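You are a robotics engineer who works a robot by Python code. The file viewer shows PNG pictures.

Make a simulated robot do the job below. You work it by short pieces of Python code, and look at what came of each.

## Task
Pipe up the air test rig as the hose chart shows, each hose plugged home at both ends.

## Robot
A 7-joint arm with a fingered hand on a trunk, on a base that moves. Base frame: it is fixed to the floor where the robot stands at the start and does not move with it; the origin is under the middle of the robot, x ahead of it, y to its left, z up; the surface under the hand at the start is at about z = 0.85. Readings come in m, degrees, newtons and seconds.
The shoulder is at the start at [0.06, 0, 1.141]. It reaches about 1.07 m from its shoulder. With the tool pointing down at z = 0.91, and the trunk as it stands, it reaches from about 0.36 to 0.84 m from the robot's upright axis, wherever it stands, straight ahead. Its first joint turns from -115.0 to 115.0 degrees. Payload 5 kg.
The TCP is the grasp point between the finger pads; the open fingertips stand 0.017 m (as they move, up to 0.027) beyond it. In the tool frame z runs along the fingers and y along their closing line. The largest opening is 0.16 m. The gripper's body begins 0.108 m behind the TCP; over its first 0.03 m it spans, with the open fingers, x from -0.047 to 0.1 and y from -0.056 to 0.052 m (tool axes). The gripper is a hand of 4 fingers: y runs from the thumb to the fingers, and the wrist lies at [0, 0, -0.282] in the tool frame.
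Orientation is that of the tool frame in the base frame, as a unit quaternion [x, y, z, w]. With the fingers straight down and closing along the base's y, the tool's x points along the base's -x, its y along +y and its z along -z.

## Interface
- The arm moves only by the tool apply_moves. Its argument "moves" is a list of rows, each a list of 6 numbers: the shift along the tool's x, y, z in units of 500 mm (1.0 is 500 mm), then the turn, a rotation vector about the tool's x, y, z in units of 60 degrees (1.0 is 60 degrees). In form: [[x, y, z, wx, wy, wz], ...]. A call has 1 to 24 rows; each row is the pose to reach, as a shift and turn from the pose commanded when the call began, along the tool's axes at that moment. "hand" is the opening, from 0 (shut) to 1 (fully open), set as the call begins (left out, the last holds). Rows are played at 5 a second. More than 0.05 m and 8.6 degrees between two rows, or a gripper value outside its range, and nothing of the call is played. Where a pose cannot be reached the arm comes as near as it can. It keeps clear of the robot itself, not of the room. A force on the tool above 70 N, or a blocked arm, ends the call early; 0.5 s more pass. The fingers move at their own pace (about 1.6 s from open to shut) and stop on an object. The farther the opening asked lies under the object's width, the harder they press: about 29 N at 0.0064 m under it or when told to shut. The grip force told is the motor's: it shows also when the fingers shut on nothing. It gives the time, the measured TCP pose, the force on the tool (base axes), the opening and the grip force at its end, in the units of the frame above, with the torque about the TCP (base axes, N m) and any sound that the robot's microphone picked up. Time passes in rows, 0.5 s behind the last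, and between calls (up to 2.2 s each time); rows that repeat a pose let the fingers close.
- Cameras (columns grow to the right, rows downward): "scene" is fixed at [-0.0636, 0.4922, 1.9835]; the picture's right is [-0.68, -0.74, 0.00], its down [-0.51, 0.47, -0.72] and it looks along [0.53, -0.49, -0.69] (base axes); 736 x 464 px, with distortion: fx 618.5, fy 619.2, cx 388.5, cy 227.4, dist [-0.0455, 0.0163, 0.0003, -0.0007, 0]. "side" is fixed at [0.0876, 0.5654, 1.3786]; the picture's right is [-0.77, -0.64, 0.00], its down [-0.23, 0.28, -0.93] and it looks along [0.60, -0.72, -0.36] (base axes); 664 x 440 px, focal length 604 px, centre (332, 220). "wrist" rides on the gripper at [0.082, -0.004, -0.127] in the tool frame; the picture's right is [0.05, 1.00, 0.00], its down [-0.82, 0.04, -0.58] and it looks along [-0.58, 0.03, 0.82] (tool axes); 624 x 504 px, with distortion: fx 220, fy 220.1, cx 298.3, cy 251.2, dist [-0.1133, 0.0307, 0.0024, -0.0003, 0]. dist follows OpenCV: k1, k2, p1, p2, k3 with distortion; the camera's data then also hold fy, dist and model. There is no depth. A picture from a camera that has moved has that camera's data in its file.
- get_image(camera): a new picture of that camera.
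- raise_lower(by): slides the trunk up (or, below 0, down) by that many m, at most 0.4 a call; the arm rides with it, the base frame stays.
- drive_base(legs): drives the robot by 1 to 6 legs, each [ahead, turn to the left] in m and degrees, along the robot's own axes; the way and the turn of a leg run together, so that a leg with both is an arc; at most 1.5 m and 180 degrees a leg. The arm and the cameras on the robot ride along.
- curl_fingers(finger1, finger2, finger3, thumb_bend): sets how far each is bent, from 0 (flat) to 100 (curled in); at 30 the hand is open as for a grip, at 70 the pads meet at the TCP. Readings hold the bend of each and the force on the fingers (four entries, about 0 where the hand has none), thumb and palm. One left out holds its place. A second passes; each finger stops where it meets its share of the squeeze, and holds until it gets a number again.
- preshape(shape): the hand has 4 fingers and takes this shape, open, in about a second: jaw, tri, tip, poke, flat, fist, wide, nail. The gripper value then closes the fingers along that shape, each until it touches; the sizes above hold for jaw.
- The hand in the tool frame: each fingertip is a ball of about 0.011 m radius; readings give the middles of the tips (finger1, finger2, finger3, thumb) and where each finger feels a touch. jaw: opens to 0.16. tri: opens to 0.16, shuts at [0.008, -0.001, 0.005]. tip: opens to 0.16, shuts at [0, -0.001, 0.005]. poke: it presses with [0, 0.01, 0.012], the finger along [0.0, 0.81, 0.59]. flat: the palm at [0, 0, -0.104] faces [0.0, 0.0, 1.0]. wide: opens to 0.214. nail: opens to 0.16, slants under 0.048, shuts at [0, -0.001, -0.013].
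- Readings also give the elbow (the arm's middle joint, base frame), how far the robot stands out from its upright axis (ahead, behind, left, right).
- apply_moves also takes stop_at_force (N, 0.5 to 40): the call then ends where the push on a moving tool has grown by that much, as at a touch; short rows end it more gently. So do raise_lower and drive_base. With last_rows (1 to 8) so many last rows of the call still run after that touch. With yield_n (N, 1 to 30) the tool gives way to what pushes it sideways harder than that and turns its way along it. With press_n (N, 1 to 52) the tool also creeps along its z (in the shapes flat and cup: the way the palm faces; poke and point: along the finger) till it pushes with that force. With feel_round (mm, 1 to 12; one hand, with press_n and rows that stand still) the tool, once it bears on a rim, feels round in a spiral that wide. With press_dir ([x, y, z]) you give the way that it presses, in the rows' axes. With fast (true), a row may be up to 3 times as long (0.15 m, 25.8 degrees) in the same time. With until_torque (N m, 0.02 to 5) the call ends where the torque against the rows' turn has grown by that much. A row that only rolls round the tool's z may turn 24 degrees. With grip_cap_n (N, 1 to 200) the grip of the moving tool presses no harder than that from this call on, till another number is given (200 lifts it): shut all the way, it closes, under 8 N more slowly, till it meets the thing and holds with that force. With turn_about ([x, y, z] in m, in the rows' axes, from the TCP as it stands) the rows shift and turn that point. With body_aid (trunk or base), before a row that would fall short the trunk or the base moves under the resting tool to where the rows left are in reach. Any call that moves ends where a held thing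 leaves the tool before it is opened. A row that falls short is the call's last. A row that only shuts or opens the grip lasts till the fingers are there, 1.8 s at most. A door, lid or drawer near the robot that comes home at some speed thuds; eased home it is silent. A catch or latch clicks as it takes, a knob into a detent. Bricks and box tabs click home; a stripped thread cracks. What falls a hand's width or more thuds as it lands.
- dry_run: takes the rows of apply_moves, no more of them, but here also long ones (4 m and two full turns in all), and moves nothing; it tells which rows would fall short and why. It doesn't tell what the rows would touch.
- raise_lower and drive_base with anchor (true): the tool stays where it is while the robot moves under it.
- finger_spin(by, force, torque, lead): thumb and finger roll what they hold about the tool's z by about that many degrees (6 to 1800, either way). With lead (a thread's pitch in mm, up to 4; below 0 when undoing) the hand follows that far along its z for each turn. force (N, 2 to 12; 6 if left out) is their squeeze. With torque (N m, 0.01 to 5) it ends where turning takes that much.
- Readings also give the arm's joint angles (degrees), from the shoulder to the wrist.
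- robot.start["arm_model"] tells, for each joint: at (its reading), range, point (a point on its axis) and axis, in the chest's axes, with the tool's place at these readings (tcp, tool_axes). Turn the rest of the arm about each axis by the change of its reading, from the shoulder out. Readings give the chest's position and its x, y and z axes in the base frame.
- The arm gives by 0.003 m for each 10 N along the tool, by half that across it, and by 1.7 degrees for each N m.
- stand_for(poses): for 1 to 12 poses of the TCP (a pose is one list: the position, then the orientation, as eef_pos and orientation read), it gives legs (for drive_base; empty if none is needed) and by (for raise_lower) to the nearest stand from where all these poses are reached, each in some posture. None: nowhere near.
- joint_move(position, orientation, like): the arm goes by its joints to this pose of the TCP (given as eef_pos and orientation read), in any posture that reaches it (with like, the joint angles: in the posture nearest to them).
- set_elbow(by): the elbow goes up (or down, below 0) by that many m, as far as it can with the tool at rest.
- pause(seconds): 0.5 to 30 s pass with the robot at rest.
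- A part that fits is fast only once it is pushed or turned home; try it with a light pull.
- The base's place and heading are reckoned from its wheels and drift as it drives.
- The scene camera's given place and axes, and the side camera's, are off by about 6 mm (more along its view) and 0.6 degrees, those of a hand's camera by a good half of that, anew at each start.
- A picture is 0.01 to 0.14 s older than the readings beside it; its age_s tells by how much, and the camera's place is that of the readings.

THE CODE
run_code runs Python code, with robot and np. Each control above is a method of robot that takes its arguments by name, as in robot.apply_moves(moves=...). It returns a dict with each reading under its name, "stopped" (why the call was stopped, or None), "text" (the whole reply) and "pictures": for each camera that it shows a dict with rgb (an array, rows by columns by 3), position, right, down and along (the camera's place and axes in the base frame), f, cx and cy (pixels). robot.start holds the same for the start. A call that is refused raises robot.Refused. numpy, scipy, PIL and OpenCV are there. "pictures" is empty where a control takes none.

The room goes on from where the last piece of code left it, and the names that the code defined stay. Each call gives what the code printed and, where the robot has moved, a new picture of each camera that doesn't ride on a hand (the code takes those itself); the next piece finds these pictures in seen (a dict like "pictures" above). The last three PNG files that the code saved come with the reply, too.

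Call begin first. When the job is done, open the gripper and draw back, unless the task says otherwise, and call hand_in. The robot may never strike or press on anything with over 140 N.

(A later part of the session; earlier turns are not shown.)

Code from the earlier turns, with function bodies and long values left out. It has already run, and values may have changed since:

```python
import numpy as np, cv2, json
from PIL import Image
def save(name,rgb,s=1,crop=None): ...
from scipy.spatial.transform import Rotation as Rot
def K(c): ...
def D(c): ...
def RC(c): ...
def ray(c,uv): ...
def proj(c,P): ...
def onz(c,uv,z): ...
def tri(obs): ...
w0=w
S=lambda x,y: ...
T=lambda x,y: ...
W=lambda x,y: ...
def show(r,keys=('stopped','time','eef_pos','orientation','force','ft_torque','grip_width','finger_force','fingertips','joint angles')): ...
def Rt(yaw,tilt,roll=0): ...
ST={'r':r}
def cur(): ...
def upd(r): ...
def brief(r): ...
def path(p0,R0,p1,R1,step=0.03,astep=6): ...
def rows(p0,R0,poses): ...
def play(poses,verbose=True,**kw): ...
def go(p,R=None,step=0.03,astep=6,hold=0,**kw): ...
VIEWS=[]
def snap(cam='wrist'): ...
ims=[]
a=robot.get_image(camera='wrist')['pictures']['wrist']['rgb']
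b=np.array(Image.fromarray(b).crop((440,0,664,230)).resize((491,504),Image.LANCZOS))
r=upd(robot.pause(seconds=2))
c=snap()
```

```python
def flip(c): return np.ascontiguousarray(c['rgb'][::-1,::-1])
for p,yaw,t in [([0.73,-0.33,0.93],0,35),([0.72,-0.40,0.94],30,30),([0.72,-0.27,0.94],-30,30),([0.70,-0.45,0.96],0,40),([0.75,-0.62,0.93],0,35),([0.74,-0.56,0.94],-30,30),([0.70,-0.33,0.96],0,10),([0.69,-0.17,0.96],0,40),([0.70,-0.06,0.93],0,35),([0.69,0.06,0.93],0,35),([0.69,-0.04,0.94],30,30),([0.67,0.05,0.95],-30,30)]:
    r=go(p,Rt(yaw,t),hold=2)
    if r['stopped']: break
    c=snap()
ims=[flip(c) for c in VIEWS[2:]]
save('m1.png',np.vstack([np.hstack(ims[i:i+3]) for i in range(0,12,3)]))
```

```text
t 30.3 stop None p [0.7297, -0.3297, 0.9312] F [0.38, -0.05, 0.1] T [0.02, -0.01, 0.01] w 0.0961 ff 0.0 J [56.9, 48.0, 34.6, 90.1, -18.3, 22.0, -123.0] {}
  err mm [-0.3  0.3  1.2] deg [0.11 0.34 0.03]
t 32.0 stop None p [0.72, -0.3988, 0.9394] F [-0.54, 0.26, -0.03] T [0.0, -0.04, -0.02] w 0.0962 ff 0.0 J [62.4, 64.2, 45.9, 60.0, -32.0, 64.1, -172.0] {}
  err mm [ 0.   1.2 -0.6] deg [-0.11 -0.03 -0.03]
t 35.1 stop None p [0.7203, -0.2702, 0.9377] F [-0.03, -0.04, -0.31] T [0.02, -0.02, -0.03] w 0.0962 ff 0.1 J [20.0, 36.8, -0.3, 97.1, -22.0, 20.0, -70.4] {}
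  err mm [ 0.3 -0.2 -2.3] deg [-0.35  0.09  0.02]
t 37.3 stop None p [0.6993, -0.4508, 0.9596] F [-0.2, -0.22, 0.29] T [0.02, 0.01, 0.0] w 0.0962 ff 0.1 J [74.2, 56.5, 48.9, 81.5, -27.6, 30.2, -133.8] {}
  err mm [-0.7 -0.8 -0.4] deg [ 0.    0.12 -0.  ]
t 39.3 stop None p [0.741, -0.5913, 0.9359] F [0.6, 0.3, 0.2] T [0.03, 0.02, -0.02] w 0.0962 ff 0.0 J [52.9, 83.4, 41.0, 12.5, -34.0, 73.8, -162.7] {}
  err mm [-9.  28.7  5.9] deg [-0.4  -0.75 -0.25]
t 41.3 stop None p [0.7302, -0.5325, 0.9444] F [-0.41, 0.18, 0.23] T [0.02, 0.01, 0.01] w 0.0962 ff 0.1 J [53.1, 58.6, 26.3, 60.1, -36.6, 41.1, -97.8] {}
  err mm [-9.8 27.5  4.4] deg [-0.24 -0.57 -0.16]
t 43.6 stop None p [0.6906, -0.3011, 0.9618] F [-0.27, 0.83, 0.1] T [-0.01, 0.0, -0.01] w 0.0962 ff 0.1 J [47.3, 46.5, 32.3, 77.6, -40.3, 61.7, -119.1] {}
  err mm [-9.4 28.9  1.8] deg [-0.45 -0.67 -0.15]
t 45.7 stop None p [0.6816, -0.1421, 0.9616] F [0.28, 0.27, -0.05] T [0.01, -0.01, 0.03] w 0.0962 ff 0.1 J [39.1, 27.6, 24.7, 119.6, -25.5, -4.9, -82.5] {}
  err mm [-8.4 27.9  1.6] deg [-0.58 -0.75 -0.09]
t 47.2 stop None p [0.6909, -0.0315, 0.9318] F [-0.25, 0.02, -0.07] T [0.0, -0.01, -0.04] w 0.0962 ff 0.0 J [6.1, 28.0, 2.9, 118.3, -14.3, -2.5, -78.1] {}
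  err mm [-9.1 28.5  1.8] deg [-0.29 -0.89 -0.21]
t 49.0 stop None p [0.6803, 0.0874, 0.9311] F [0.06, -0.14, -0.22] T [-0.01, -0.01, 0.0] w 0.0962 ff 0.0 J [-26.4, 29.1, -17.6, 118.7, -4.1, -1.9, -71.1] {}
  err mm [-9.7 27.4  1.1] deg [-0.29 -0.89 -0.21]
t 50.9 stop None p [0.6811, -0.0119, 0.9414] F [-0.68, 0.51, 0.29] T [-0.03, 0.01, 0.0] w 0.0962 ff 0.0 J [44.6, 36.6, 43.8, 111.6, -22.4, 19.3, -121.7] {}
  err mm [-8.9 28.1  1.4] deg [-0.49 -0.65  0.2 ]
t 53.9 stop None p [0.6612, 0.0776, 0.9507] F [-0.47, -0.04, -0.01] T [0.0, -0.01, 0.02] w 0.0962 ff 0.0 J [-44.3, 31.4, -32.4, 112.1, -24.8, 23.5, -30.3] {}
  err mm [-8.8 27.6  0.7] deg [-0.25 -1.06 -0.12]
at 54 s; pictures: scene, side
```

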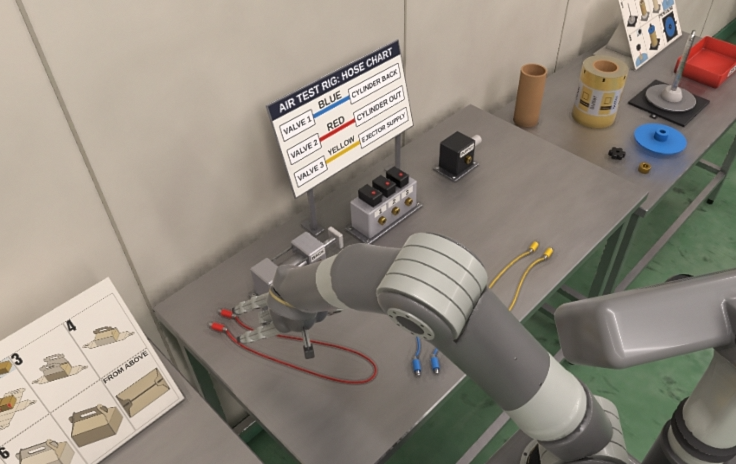

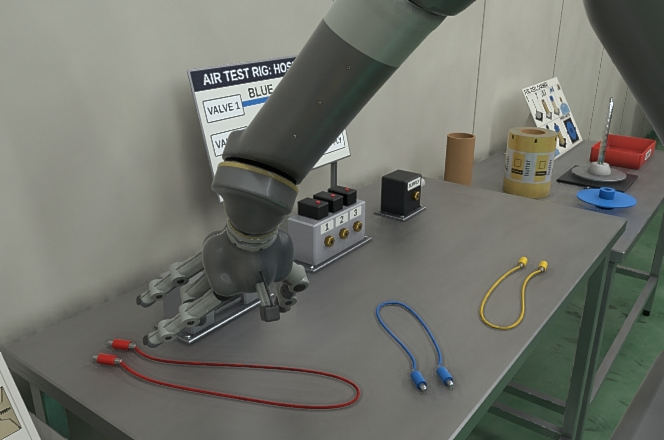

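View /workdir/runs/start0/m1.png

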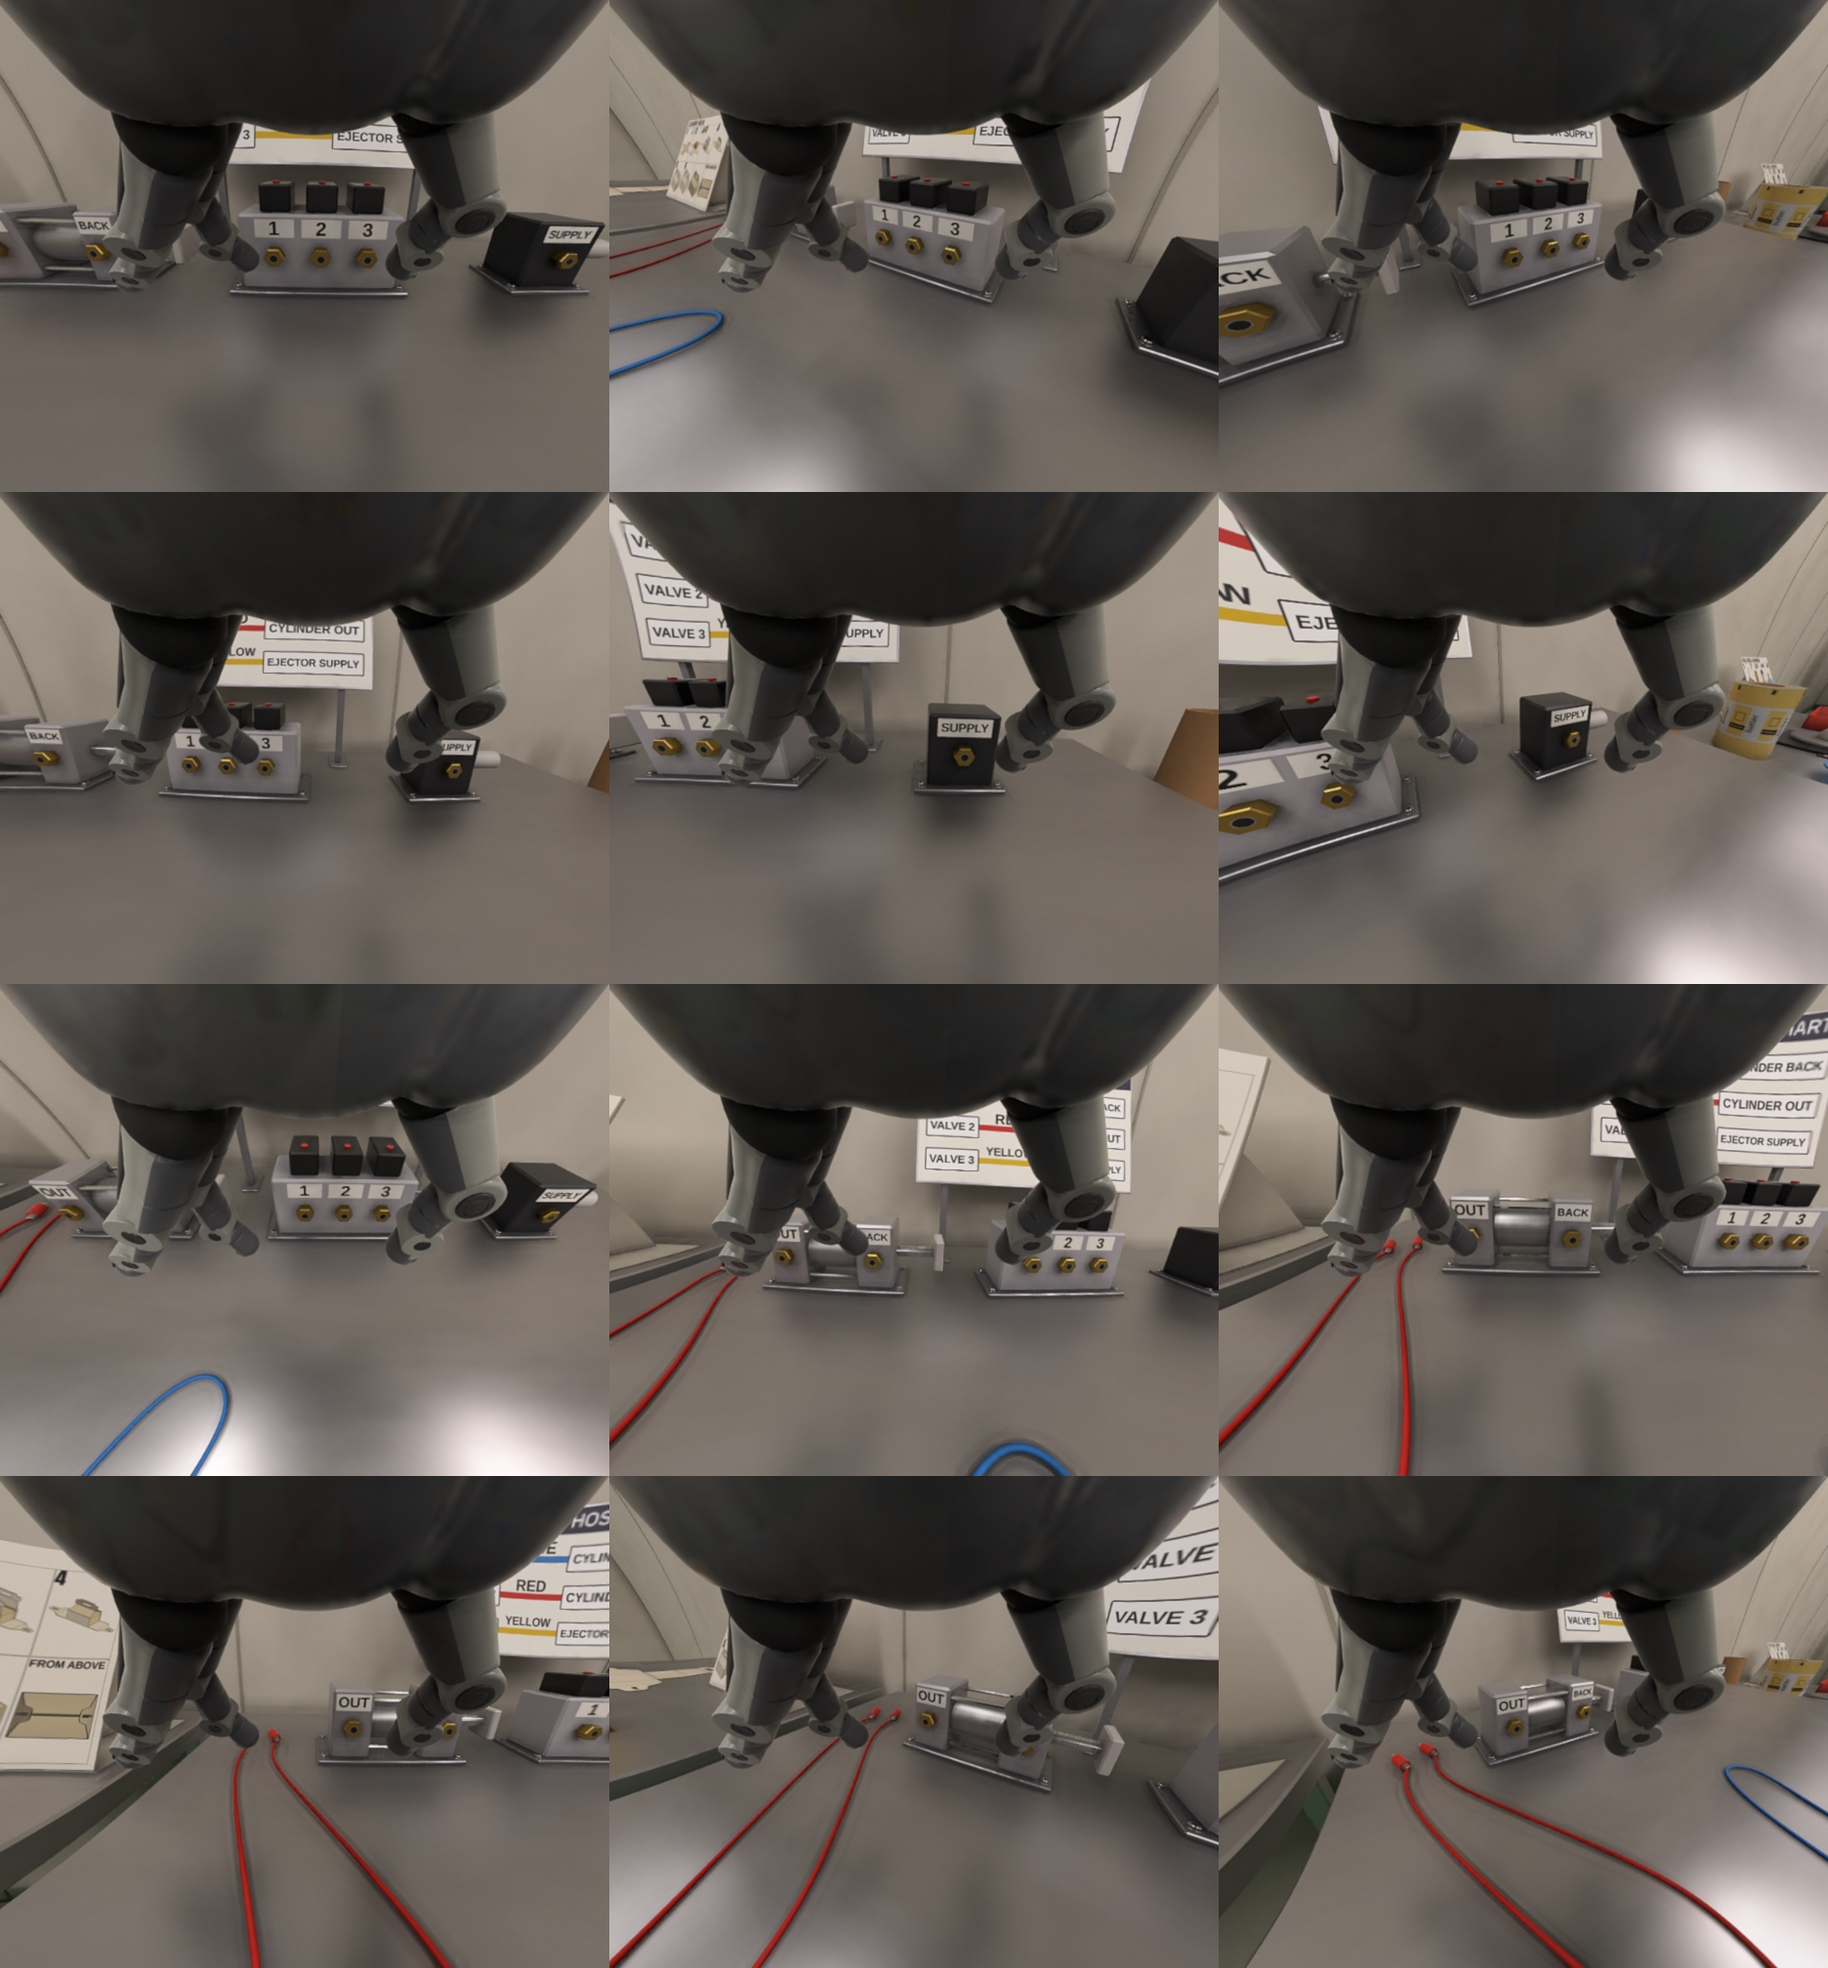

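```python
ST['cmd']=cur()
P0={'v1':[0.795,-0.28,0.905],'v2':[0.798,-0.329,0.905],'v3':[0.801,-0.379,0.905],'out':[0.772,0.054,0.905],'back':[0.78,-0.066,0.905],'sup':[0.818,-0.628,0.905]}
from scipy import ndimage as ndi
def hole(c,uv,rad=16,S=6):
    x0,y0=int(round(uv[0]))-rad,int(round(uv[1]))-rad
    H,Wd=c['rgb'].shape[:2]
    if x0<0 or y0<0 or x0+2*rad>=Wd or y0+2*rad>=H: return None,None
    cr=cv2.resize(c['rgb'][y0:y0+2*rad,x0:x0+2*rad],None,fx=S,fy=S,interpolation=cv2.INTER_CUBIC)
    f=cr.astype(float); yel=(f[...,0]+f[...,1])/2-f[...,2]
    sat=yel/(f.mean(2)+15)
    best=None
    for th in [0.5,0.45,0.4,0.35,0.3]:
        m=sat>th
        h=ndi.binary_fill_holes(m)&~m
        l,n=ndi.label(h)
        if n:
            a=ndi.sum(h,l,range(1,n+1)); i=np.argmax(a)+1
            if a[i-1]>S*S*3:
                cy,cx=ndi.center_of_mass(l==i); best=(cx,cy); break
    if best is None: return None,cr
    cv2.circle(cr,(int(best[0]),int(best[1])),2,(0,255,0),-1)
    return np.array([x0+(best[0]+.5)/S-.5,y0+(best[1]+.5)/S-.5]),cr
OBS=[];tiles=[]
for c in VIEWS:
    for k,P in P0.items():
        if (np.array(P)-c['position'])@c['along']<0.05: continue
        uv=proj(c,P)[0]
        if not(0<uv[0]<624 and 0<uv[1]<504): continue
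        h,cr=hole(c,uv)
        if h is not None:
            OBS.append((c['id'],k,h)); cr=cr.copy(); cv2.putText(cr,f"{c['id']} {k}",(2,14),0,.5,(255,255,0),1); tiles.append(cr)
def sheet(tiles,n=8):
    while len(tiles)%n: tiles=tiles+[np.zeros_like(tiles[0])]
    return np.vstack([np.hstack(tiles[i:i+n]) for i in range(0,len(tiles),n)])
save('t.png',sheet(tiles))
for k in P0:
    o=[(VIEWS[i],h) for i,kk,h in OBS if kk==k]; print(k,*tri(o))
```

```text
v1 [ 0.7971 -0.2798  0.8968] [array([1.2, 1.7]), array([0.2, 1.4]), array([-1.5,  0.5]), array([ 0.1, -6.6]), array([-0.1,  0.2]), array([-1.1,  2.1]), array([0. , 2.9]), array([ 2.2, -0.4]), array([-5.7, -2.8])]
v2 [ 0.7963 -0.3311  0.8976] [array([1. , 0.8]), array([-0.5,  0.4]), array([-1. , -0.9]), array([1.4, 0.6]), array([ 0.3, -0.4]), array([1.3, 1.4]), array([-0.6,  1.4]), array([ 0. , -1.1]), array([-2. , -2.3])]
v3 [ 0.7987 -0.3808  0.8978] [array([0.8, 0.8]), array([-0.5,  0.3]), array([-1.5, -1.1]), array([1.2, 0.4]), array([ 0.5, -0.4]), array([3.2, 1.9]), array([-0.6,  1.1]), array([-0.6, -1. ]), array([-2.3, -2.4])]
out [0.7763 0.0484 0.8965] [array([1.3, 1.4]), array([ 0.8, -0.1]), array([-0.9, -1.7]), array([-1.4, -1. ]), array([1.2, 0.4])]
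back [ 0.7842 -0.0713  0.897 ] [array([-0.8,  1.9]), array([0.4, 0.4]), array([0.4, 0.2]), array([-0.2, -1.2]), array([-0.1, -1.2])]
sup [ 0.8124 -0.6274  0.8989] [array([2.7, 0.7]), array([2.1, 0.1]), array([-5.4, -1.9]), array([1.2, 1. ]), array([3.2, 1. ]), array([-3.2, -1.5])]
at 54 s; pictures: t.png
```

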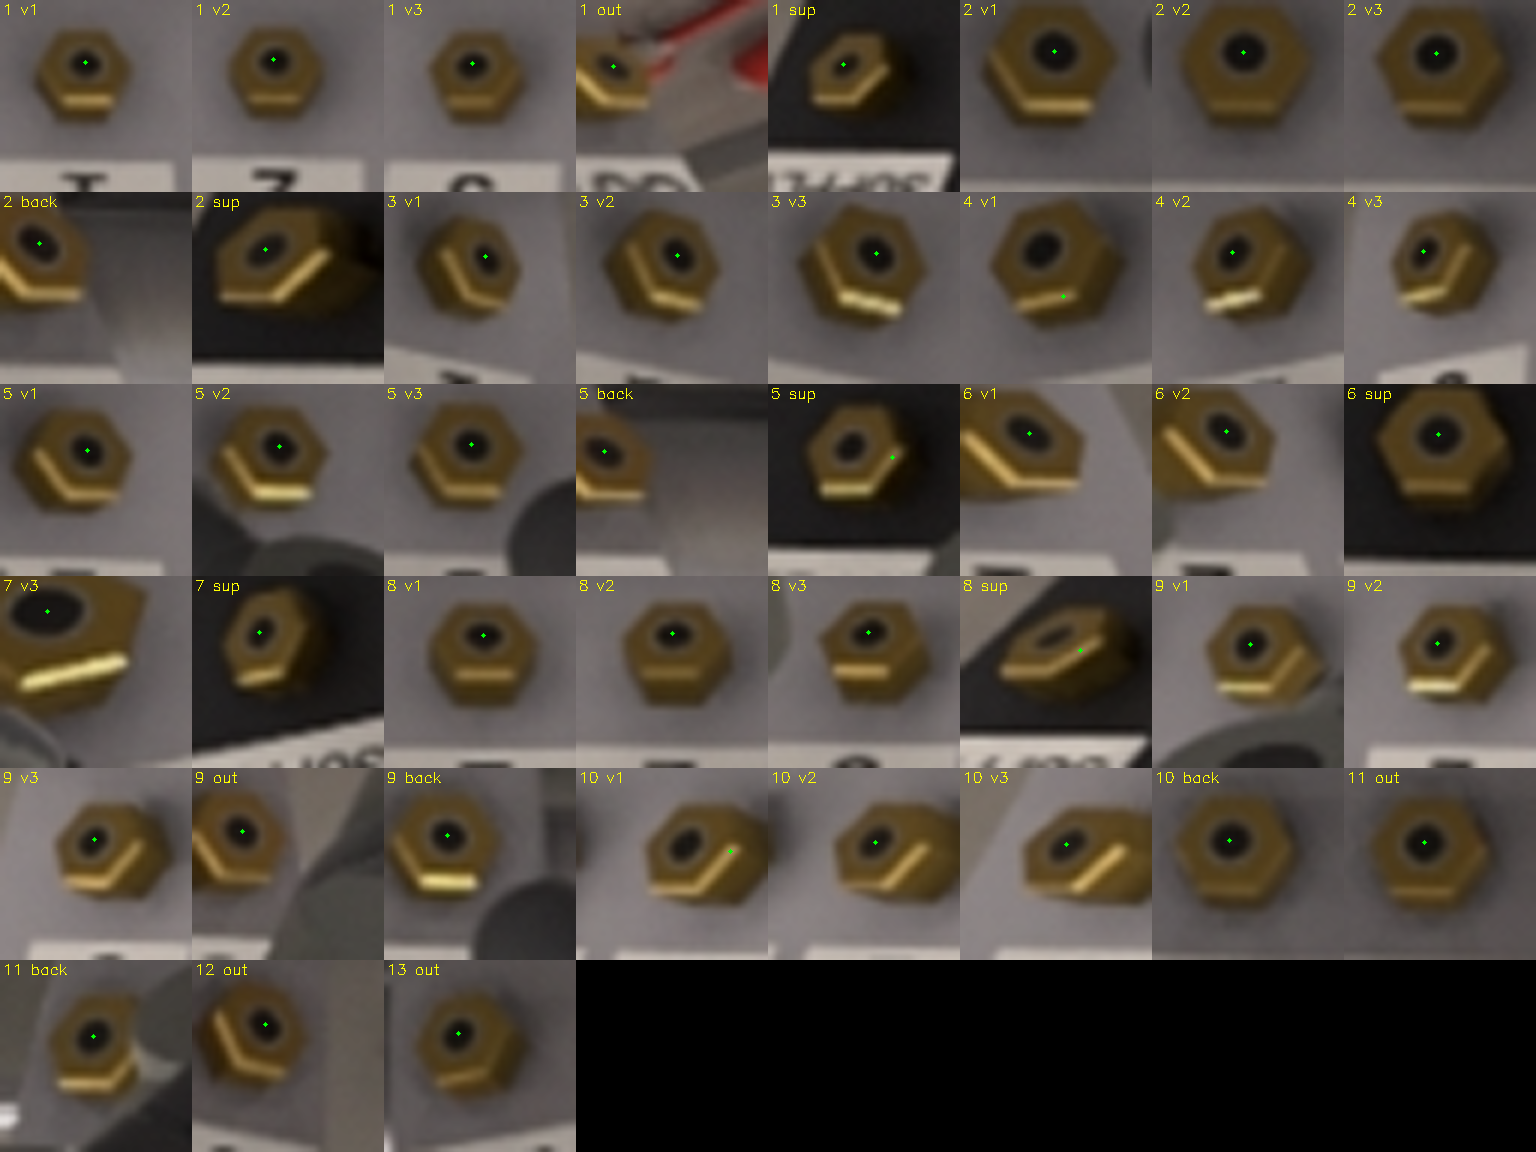

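```python
from scipy.optimize import least_squares
bad={(4,'v1'),(5,'sup'),(8,'sup'),(10,'v1')}
OBS=[o for o in OBS if (o[0],o[1]) not in bad]
# red dots on the solenoids as extra points
def reddot(c,uv,rad=9):
    x0,y0=int(round(uv[0]))-rad,int(round(uv[1]))-rad
    if x0<0 or y0<0 or x0+2*rad>=624 or y0+2*rad>=504: return None
    f=c['rgb'][y0:y0+2*rad+1,x0:x0+2*rad+1].astype(float)
    s=f[...,0]-(f[...,1]+f[...,2])/2
    if s.max()<50: return None
    wgt=np.clip(s-0.35*s.max(),0,None); cy,cx=ndi.center_of_mass(wgt)
    if wgt[0].sum()+wgt[-1].sum()+wgt[:,0].sum()+wgt[:,-1].sum()>0: return None
    return np.array([x0+cx,y0+cy])
F=lambda x,y:(623-x,503-y)
for k,a,b in [('d1',(589,416),(553+84,709)),('d2',(659,418),(595,710)),('d3',(730,419),(553,710))]:
    P,_=tri([(VIEWS[1],F(*W(*a))),(VIEWS[0],W(*b))]); P0[k]=P
    for c in VIEWS:
        if (np.array(P)-c['position'])@c['along']<0.05: continue
        h=reddot(c,proj(c,P)[0])
        if h is not None: OBS.append((c['id'],k,h))
for k,uv in [('v1',W(635,641)),('v2',W(596,641)),('v3',W(556,641))]: pass
def fix(c,x):
    d=dict(c); R=RC(c).T
    d['position']=c['position']+R@x[:3]; R2=R@Rot.from_rotvec(x[3:6]).as_matrix()
    d['right'],d['down'],d['along']=R2.T; return d
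def bundle(OBS,P0):
    keys=sorted({o[1] for o in OBS})
    def res(x):
        out=[]
        cs={i:fix(VIEWS[i],x) for i in {o[0] for o in OBS}}
        for i,k,h in OBS:
            j=keys.index(k); out+=list((proj(cs[i],x[6+3*j:9+3*j])[0]-h)/0.25)
        return np.r_[out,x[:3]/0.004,x[3:6]/0.007]
    s=least_squares(res,np.r_[np.zeros(6),np.concatenate([P0[k] for k in keys])],loss='soft_l1',x_scale=0.001)
    cov=np.linalg.inv(s.jac.T@s.jac); sd=np.sqrt(np.diag(cov))
    print('HE',s.x[:3]*1e3,np.degrees(s.x[3:6]),'sd',sd[:3]*1e3,np.degrees(sd[3:6]))
    rr=s.fun[:-6].reshape(-1,2)*.25; print('rms',np.sqrt((rr**2).mean()))
    for i in sorted({o[0] for o in OBS}): print(i,np.round(rr[[o[0]==i for o in OBS]].mean(0),2),end='; ')
    print()
    PP={k:s.x[6+3*j:9+3*j] for j,k in enumerate(keys)}
    for j,k in enumerate(keys): print(k,PP[k],sd[6+3*j:9+3*j]*1e3)
    return s.x[:6],PP
HE,PP=bundle(OBS,P0)
for a,b in [('v1','v3'),('out','back'),('d1','d3'),('out','sup')]:
    d=PP[a]-PP[b]; print(a,b,np.linalg.norm(d),np.degrees(np.arctan2(d[1],d[0]))-90)
```

```text
HE [ 2.3556  1.1642 -5.0381] [0.0667 0.1156 0.3376] sd [0.4618 0.9655 0.3498] [0.063  0.0423 0.0304]
rms 0.45164269103327187
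0 [ 0.31 -0.11]; 1 [0.95 0.53]; 2 [-0.02  0.53]; 3 [-0.01 -0.35]; 4 [-0.01 -0.01]; 5 [-0.07 -0.44]; 6 [-0.08  0.16]; 7 [-0.13 -0.27]; 8 [-0.19 -0.  ]; 9 [0.34 0.26]; 10 [-0.57 -0.64]; 11 [-0.19 -0.41]; 12 [-0.11  0.05]; 13 [0.15 0.04]; 
back [ 0.7793 -0.0681  0.9   ] [0.353  0.5107 0.98  ]
d1 [ 0.8252 -0.276   0.9767] [0.4302 0.5097 0.9644]
d2 [ 0.8279 -0.3259  0.9768] [0.293  0.5089 0.9413]
d3 [ 0.8306 -0.3761  0.9767] [0.4335 0.5041 0.9431]
out [0.7732 0.052  0.899 ] [0.3596 0.5056 0.9489]
sup [ 0.8069 -0.6259  0.9001] [0.4988 0.538  0.9554]
v1 [ 0.7902 -0.2781  0.8994] [0.3432 0.5353 0.9786]
v2 [ 0.793  -0.3279  0.8995] [0.2734 0.4946 0.9675]
v3 [ 0.7959 -0.3778  0.8995] [0.3505 0.4434 0.9361]
v1 v3 0.09985678593151853 3.248960331282248
out back 0.12022916428105468 2.897211113027865
d1 d3 0.10024742850617249 3.1214399680956006
out sup 0.6787079855873889 2.8457541987972235
at 54 s; pictures: none, as the robot has not moved
```

```python
def play(poses,verbose=True,**kw):
    while poses:
        ch,poses=poses[:24],poses[24:]
        p0,R0=ST['cmd']
        r=upd(robot.apply_moves(moves=rows(p0,R0,ch),**kw))
        kw.pop('hand',None)
        p,R=cur()
        e=np.linalg.norm(p-ch[-1][0]); ea=np.degrees(Rot.from_matrix(R@ch[-1][1].T).magnitude())
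        if r['stopped'] or e>0.008 or ea>3 or 'short' in r['text']:
            ST['cmd']=cur(); print('!! e',e,ea,r['text']); r['bad']=True; return r
        ST['cmd']=ch[-1]
    if verbose:
        brief(r); print('  err mm',np.round((p-ST['cmd'][0])*1e3,1),'deg',np.round(np.degrees(Rot.from_matrix(R@ST['cmd'][1].T).as_rotvec()),2))
    return r
def dry(poses):
    p0,R0=ST['cmd']; r=robot.dry_run(moves=rows(p0,R0,poses)); print(r['text']); return r
c0=fix(VIEWS[0],HE)
for n,a,b in [('y1',(420,392),(387,397)),('y2',(404,350),(371,356)),('b1',(884,384),(912,358)),('b2',(862,356),(890,329))]:
    A=onz(c0,W(*a),0.858);B=onz(c0,W(*b),0.858); d=B-A; print(n,(A+B)/2,np.linalg.norm(d),np.degrees(np.arctan2(d[1],d[0])))
for a in [(100,278),(600,262),(1100,276)]: print(onz(c0,W(*a),0.85))
r=go([0.62,-0.05,1.02],Rt(-30,30))
dry([(np.array([0.5,-0.45,1.0]),Rt(-90,30)),(np.array([0.49,-0.52,0.86]),Rt(-95,30))])
```

```text
y1 [ 0.4931 -0.5251  0.858 ] 0.0340272119760234 -80.39480760155458
y2 [ 0.453  -0.5328  0.858 ] 0.032789391698526675 -79.72481975259815
b1 [ 0.4448 -0.0535  0.858 ] 0.03290756907101721 146.5267752417406
b2 [ 0.4204 -0.0864  0.858 ] 0.032172203273065116 146.07639658226827
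[ 0.3912 -0.7848  0.85  ]
[ 0.3732 -0.3428  0.85  ]
[0.348  0.1044 0.85  ]
t 55.6 stop None p [0.6193, -0.049, 1.0202] F [0.0, 0.6, -0.8] T [-0.04, 0.02, -0.01] w 0.0962 ff 0.0 J [-30.9, 15.3, -31.4, 120.6, -26.8, 25.0, -46.9] {}
  err mm [-0.7  1.   0.2] deg [0.06 0.02 0.27]
every row is in reach
fingertips at the last pose, as now bent (base frame): [[0.615, -0.498, 0.857], [0.547, -0.527, 0.856], [0.613, -0.549, 0.888], [0.429, -0.516, 0.858]]
at 56 s; pictures: scene, side
```

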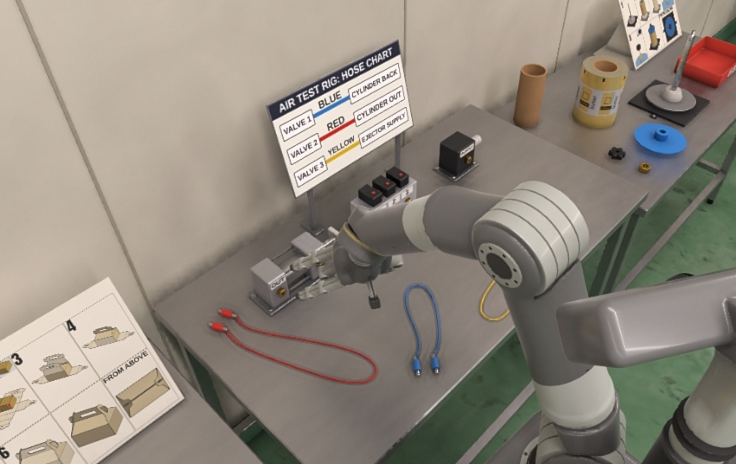

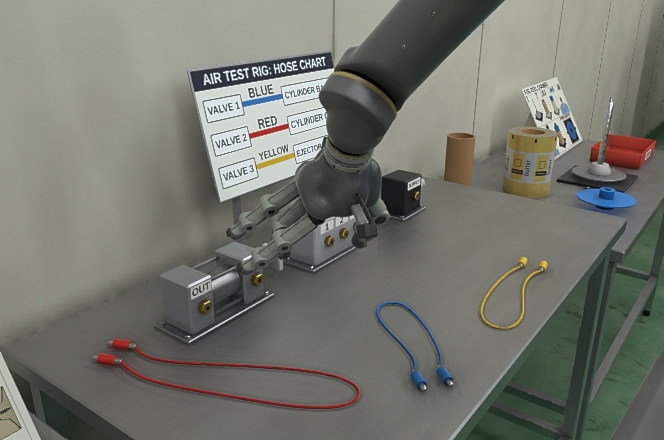

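```python
go([0.55,-0.45,1.02],Rt(-30,15))
go([0.50,-0.53,0.91],Rt(-10,-15),hold=4); ca=snap()
go([0.49,-0.53,0.95],Rt(-45,10))
go([0.488,-0.525,0.90],Rt(-80,28),hold=4); cb=snap()
save('a.png',flip(ca),3,(160,150,480,400)); save('b.png',flip(cb),3,(160,150,480,400))
```

```text
t 58.9 stop None p [0.551, -0.4494, 1.0209] F [-0.3, 0.3, 0.6] T [-0.03, -0.04, -0.01] w 0.0962 ff 0.1 J [33.2, 31.7, -14.9, 88.5, 1.1, 55.2, -129.1] {}
  err mm [1.  0.6 0.9] deg [0.02 0.25 0.17]
t 60.9 stop None p [0.5007, -0.5293, 0.911] F [-0.16, -0.01, 0.13] T [0.01, -0.04, 0.0] w 0.0962 ff 0.0 J [40.3, 64.4, -15.9, 46.1, -25.8, 99.5, -160.3] {}
  err mm [0.7 0.7 1. ] deg [ 0.09  0.46 -0.19]
t 63.0 stop None p [0.4907, -0.5292, 0.9502] F [0.8, -0.1, 0.9] T [-0.01, 0.06, 0.01] w 0.0962 ff 0.1 J [38.8, 42.3, -18.7, 81.9, 2.6, 56.9, -122.8] {}
  err mm [0.7 0.8 0.2] deg [-0.12  0.49  0.01]
t 65.3 stop None p [0.488, -0.5258, 0.901] F [0.21, 0.0, 0.09] T [0.01, 0.01, -0.02] w 0.0962 ff 0.1 J [16.7, 45.7, -37.0, 98.9, 15.7, 24.2, -74.7] {}
  err mm [ 0.  -0.8  1. ] deg [0.26 0.43 0.02]
at 65 s; pictures: scene, side, a.png, b.png
```

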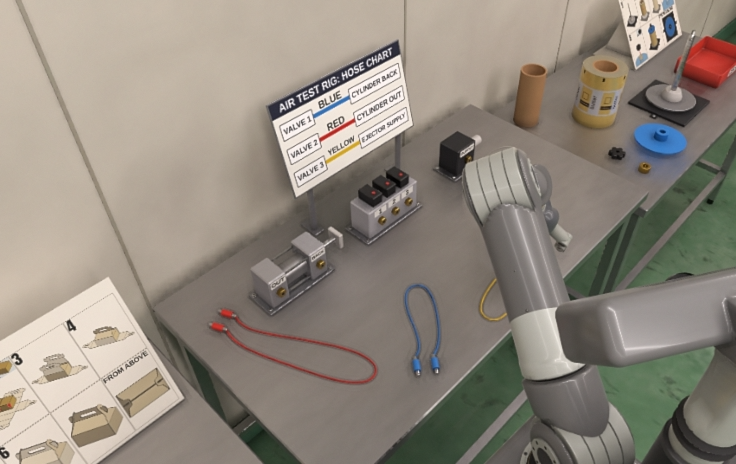

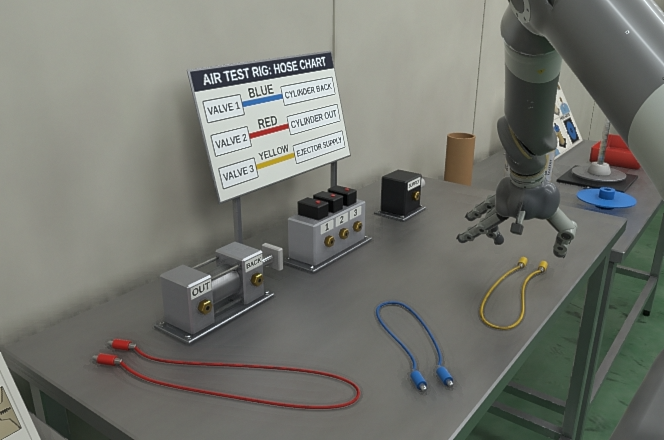

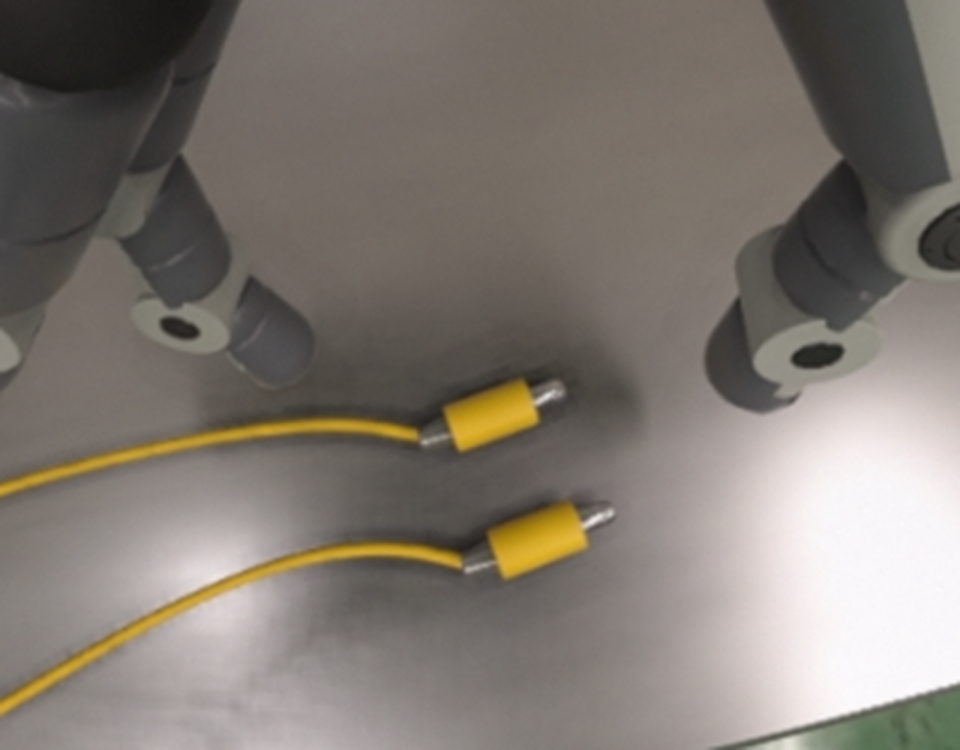

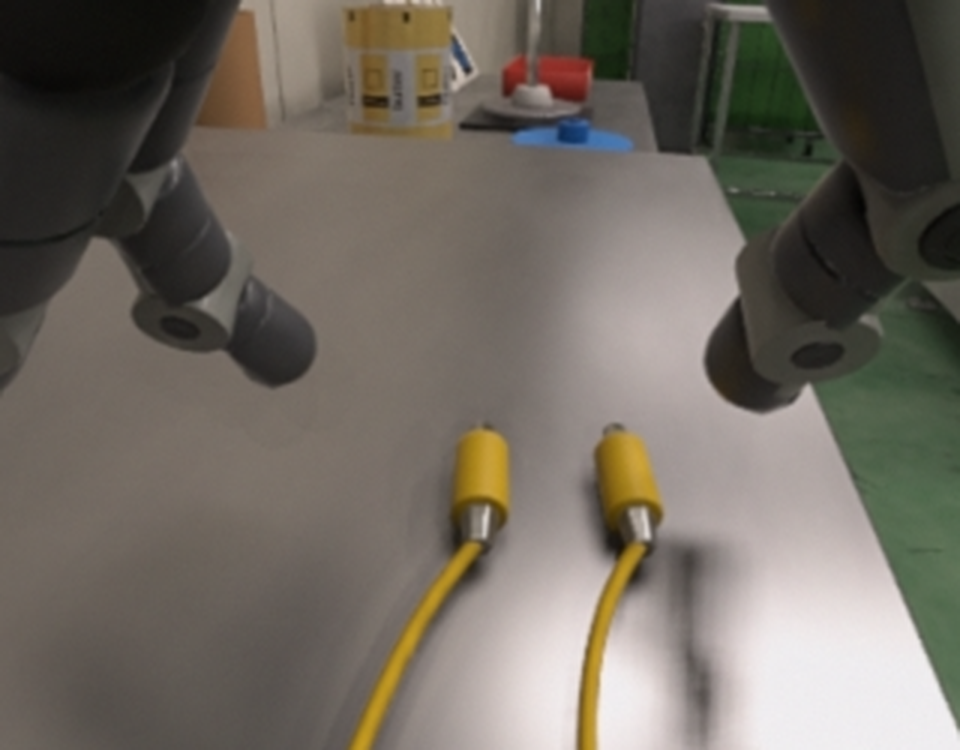

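```python
def colscore(f,col):
    R,G,B=f[...,0],f[...,1],f[...,2]
    if col=='y': return np.minimum(R,G*1.2)-B
    if col=='b': return B-R
    if col=='r': return R-np.maximum(G,B)
def blob(c,uv,col,rad=34,S=5,frac=0.45,op=0):
    x0,y0=max(0,int(round(uv[0]))-rad),max(0,int(round(uv[1]))-rad)
    cr=cv2.resize(c['rgb'][y0:y0+2*rad,x0:x0+2*rad],None,fx=S,fy=S,interpolation=cv2.INTER_CUBIC)
    s=colscore(cr.astype(float),col)
    u,v=int((uv[0]-x0+.5)*S),int((uv[1]-y0+.5)*S)
    ref=np.percentile(s[max(0,v-3*S):v+3*S,max(0,u-3*S):u+3*S],70); bg=np.median(s)
    m=s>bg+(ref-bg)*frac
    if op: m=cv2.morphologyEx(m.astype(np.uint8),cv2.MORPH_OPEN,cv2.getStructuringElement(cv2.MORPH_ELLIPSE,(op*S,op*S)))>0
    l,n=ndi.label(m); yy,xx=np.nonzero(m); i=np.argmin((yy-v)**2+(xx-u)**2); m=l==l[yy[i],xx[i]]
    yy,xx=np.nonzero(m); pts=cv2.convexHull(np.c_[xx,yy].astype(np.int32))[:,0]
    return np.c_[x0+(pts[:,0]+.5)/S-.5,y0+(pts[:,1]+.5)/S-.5]
def dirv(yaw,pit): 
    y,p=np.radians(yaw),np.radians(pit); return np.array([np.cos(y)*np.cos(p),np.sin(y)*np.cos(p),np.sin(p)])
def cylpts(C,d,a,b,r,n=32):
    e1=np.cross(d,[0.01,0.02,1]);e1/=np.linalg.norm(e1);e2=np.cross(d,e1)
    t=np.linspace(0,2*np.pi,n,endpoint=False); ring=r*(np.outer(np.cos(t),e1)+np.outer(np.sin(t),e2))
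    return np.vstack([C+a*d+ring,C+b*d+ring])
AN=np.linspace(0,2*np.pi,36,endpoint=False); DI=np.c_[np.cos(AN),np.sin(AN)]
def supres(c,hull,C,d,L,r): return (proj(c,cylpts(C,d,-L/2,L/2,r))@DI.T).max(0)-(hull@DI.T).max(0)
def overlay(c,C,d,L,r,hull=None,rad=45,S=6,fl=True,extra=[]):
    uv=proj(c,C)[0]; x0,y0=int(np.clip(uv[0]-rad,0,c['rgb'].shape[1]-2*rad)),int(np.clip(uv[1]-rad,0,c['rgb'].shape[0]-2*rad))
    cr=cv2.resize(c['rgb'][y0:y0+2*rad,x0:x0+2*rad],None,fx=S,fy=S,interpolation=cv2.INTER_CUBIC)
    f=lambda P:((np.array(P)-[x0,y0]+.5)*S-.5).round().astype(np.int32)
    cv2.polylines(cr,[cv2.convexHull(f(proj(c,cylpts(C,d,-L/2,L/2,r))))],True,(0,255,0),1)
    cv2.polylines(cr,[cv2.convexHull(f(proj(c,cylpts(C,d,L/2,L/2+NL,NR))))],True,(0,255,255),1)
    cv2.polylines(cr,[cv2.convexHull(f(proj(c,cylpts(C,d,-L/2-0.01,-L/2,0.003))))],True,(255,255,255),1)
    if hull is not None: cv2.polylines(cr,[f(hull)],True,(255,0,255),1)
    for P in extra: cv2.circle(cr,tuple(int(v) for v in f(proj(c,P))[0]),3,(255,0,0),-1)
    return np.ascontiguousarray(cr[::-1,::-1]) if fl else cr
NL,NR=0.010,0.0035
tiles=[]
for C,yaw in [([0.4931,-0.5251,0.857],-80),([0.453,-0.5328,0.857],-80)]:
    cs=[fix(c,HE) for c in (ca,cb)]
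    hs=[blob(c,proj(c,C)[0],'y') for c in cs]
    s=least_squares(lambda x:np.concatenate([supres(c,h,x[:3],dirv(x[3],0),x[4],x[5]) for c,h in zip(cs,hs)]),np.r_[C,yaw,0.026,0.007],x_scale=[.001]*3+[1,.001,.001],loss='soft_l1',f_scale=0.3)
    print(s.x,np.sqrt((s.fun**2).mean())); x=s.x
    tiles+=[overlay(c,x[:3],dirv(x[3],0),x[4],x[5],h) for c,h in zip(cs,hs)]
save('t.png',sheet(tiles,2))
```

```text
[  0.4927  -0.5222   0.8616 -76.6559   0.0248   0.0058] 1.1892883887635695
[  0.455   -0.5308   0.8609 -77.3632   0.0248   0.0058] 1.0762462521406015
at 65 s; pictures: t.png
```

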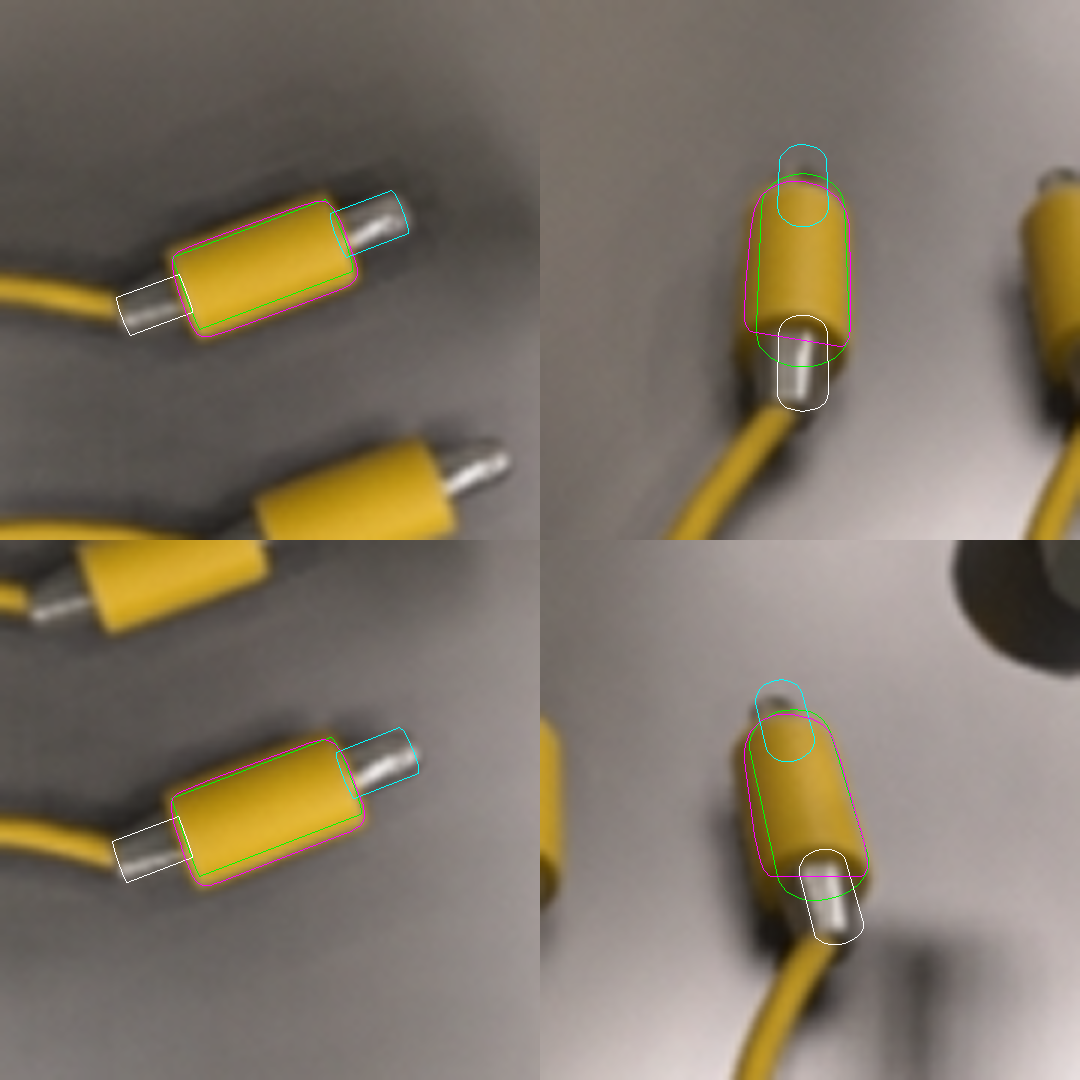

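```python
def colscore(f,col):
    R,G,B=f[...,0],f[...,1],f[...,2]
    if col=='y': s=np.minimum(R,G*1.2)-B
    if col=='b': s=B-R
    if col=='r': s=R-np.maximum(G,B)
    return s/(f.max(2)+25)
tiles=[]
for C,yaw in [([0.4931,-0.5251,0.857],-80),([0.453,-0.5328,0.857],-80)]:
    cs=[fix(c,HE) for c in (ca,cb)]
    hs=[blob(c,proj(c,C)[0],'y',frac=0.55) for c in cs]
    s=least_squares(lambda x:np.concatenate([supres(c,h,x[:3],dirv(x[3],0),x[4],x[5]) for c,h in zip(cs,hs)]),np.r_[C,yaw,0.026,0.007],x_scale=[.001]*3+[1,.001,.001],loss='soft_l1',f_scale=0.3)
    print(s.x,np.sqrt((s.fun**2).mean())); x=s.x
    tiles+=[overlay(c,x[:3],dirv(x[3],0),x[4],x[5],h) for c,h in zip(cs,hs)]
save('t.png',sheet(tiles,2))
```

```text
[  0.4934  -0.5223   0.8592 -78.9949   0.0263   0.0067] 0.7906319889826006
[  0.4554  -0.5307   0.8587 -79.6844   0.0259   0.0068] 0.8390902820733884
at 65 s; pictures: t.png
```

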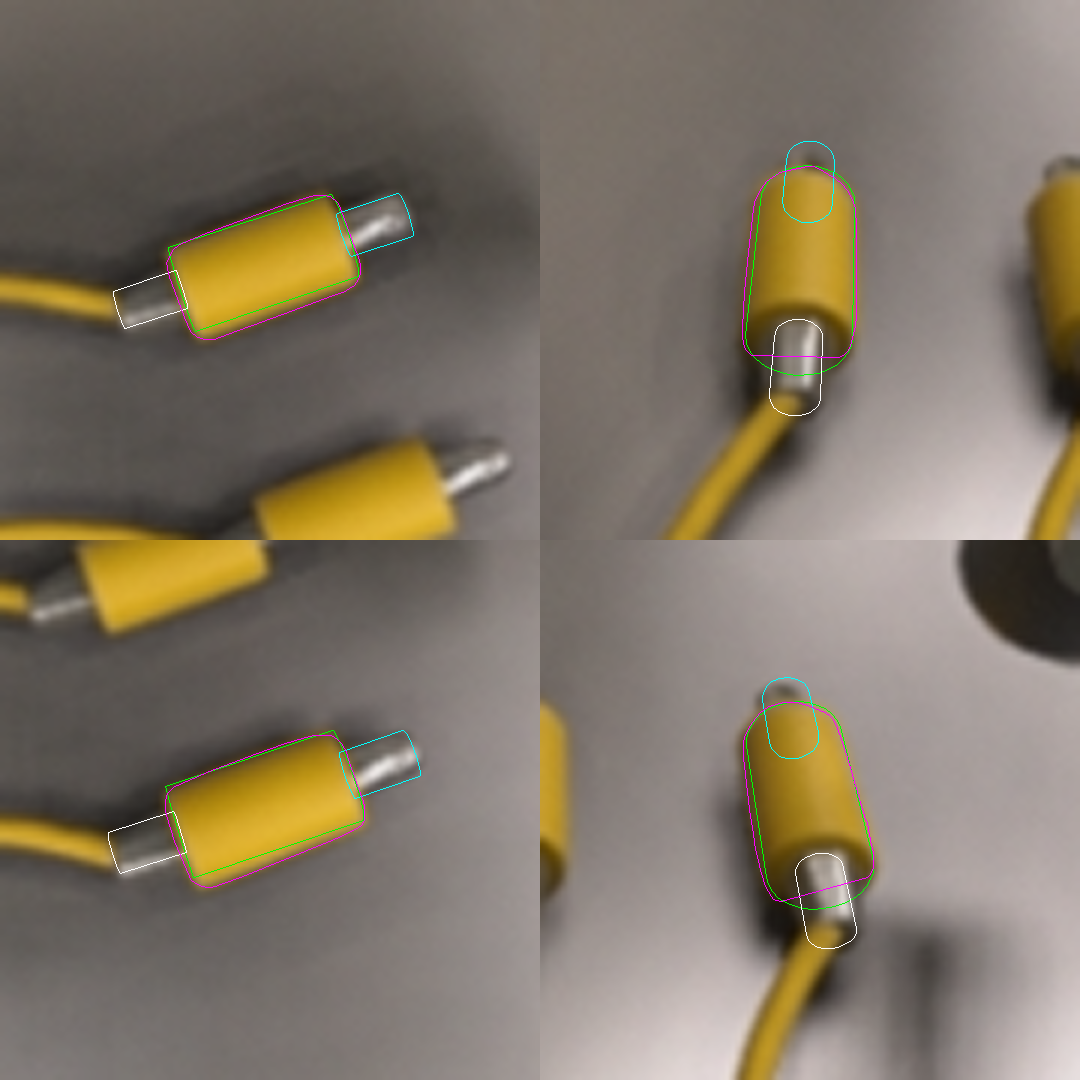

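```python
PL,PR=0.026,0.0075
def supres(c,hull,C,d,L,r):
    res=(proj(c,cylpts(C,d,-L/2,L/2,r))@DI.T).max(0)-(hull@DI.T).max(0)
    v=C-c['position']; v/=np.linalg.norm(v)
    if v@d>0.3:
        b=proj(c,C-0.01*d)[0]-proj(c,C)[0]; b/=np.linalg.norm(b)
        res=res*np.clip((0.75-DI@b)/0.2,0,1)
    return res
def fitplug(cs,C,yaw,col,z=None,frac=0.5,pit=0,op=0,free=False):
    cs=[fix(c,HE) for c in cs]; hs=[blob(c,proj(c,C)[0],col,frac=frac,op=op) for c in cs]
    def f(x):
        L,r=(x[4],x[5]) if free else (PL,PR)
        return np.r_[np.concatenate([supres(c,h,x[:3],dirv(x[3],pit),L,r) for c,h in zip(cs,hs)]),0 if z is None else (x[2]-z)/0.0001]
    s=least_squares(f,np.r_[C,yaw,PL,PR],x_scale=[.001]*3+[1,.001,.001],loss='soft_l1',f_scale=0.3); x=s.x
    print('plug',x,'rms',np.sqrt((s.fun**2).mean()))
    return x[:3],x[3],[overlay(c,x[:3],dirv(x[3],pit),x[4],x[5],h) for c,h in zip(cs,hs)]
C,yaw,_=fitplug([ca,cb],[0.4934,-0.5223,0.858],-79,'y',free=True)
C2,yaw2,_=fitplug([ca,cb],[0.4554,-0.5307,0.858],-79,'y',free=True)
PIN=np.array([0,-0.0012,0.005])
R=Rt(yaw,28)
r=go(np.array([C[0],C[1],0.885])-R@PIN,R,hold=8,hand=0.15); print(r['fingertips'])
c=snap(); cf=fix(c,HE)
p,Rm=cur()
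_,_,t=fitplug([c],C,yaw,'y',z=C[2])
im=cv2.resize(c['rgb'],None,fx=5,fy=5,interpolation=cv2.INTER_CUBIC)
for tp in r['fingertips']:
    P=p+Rm@np.array(tp); uv=proj(cf,P)[0]; rad=220*0.011/np.linalg.norm(P-cf['position'])
    cv2.circle(im,tuple(int(v) for v in (uv+.5)*5),int(rad*5),(0,255,0),1)
save('a.png',np.ascontiguousarray(im[::-1,::-1]),1,(1100,1000,2200,1800)); save('t.png',t[0])
```

```text
plug [  0.4934  -0.5222   0.8585 -77.9304   0.0269   0.007 ] rms 0.4838001420313389
plug [  0.4552  -0.5306   0.8581 -78.8693   0.0264   0.007 ] rms 0.5598913358770256
t 67.5 stop None p [0.4941, -0.5199, 0.8903] F [-0.02, -0.12, 0.02] T [0.0, 0.04, -0.03] w 0.0222 ff 0.1 J [17.5, 45.9, -35.1, 99.4, 16.1, 22.1, -75.6] {}
  err mm [ 0.  -0.2  0.9] deg [ 0.06  0.41 -0.04]
[[0.0304, 0.1217, -0.0126], [0.0012, 0.0227, 0.0057], [-0.0303, 0.1232, -0.0131], [-0.0003, -0.0252, 0.0052]]
plug [  0.4932  -0.5197   0.8585 -78.2806   0.026    0.0075] rms 0.5069856331524406
at 68 s; pictures: scene, side, a.png, t.png
```

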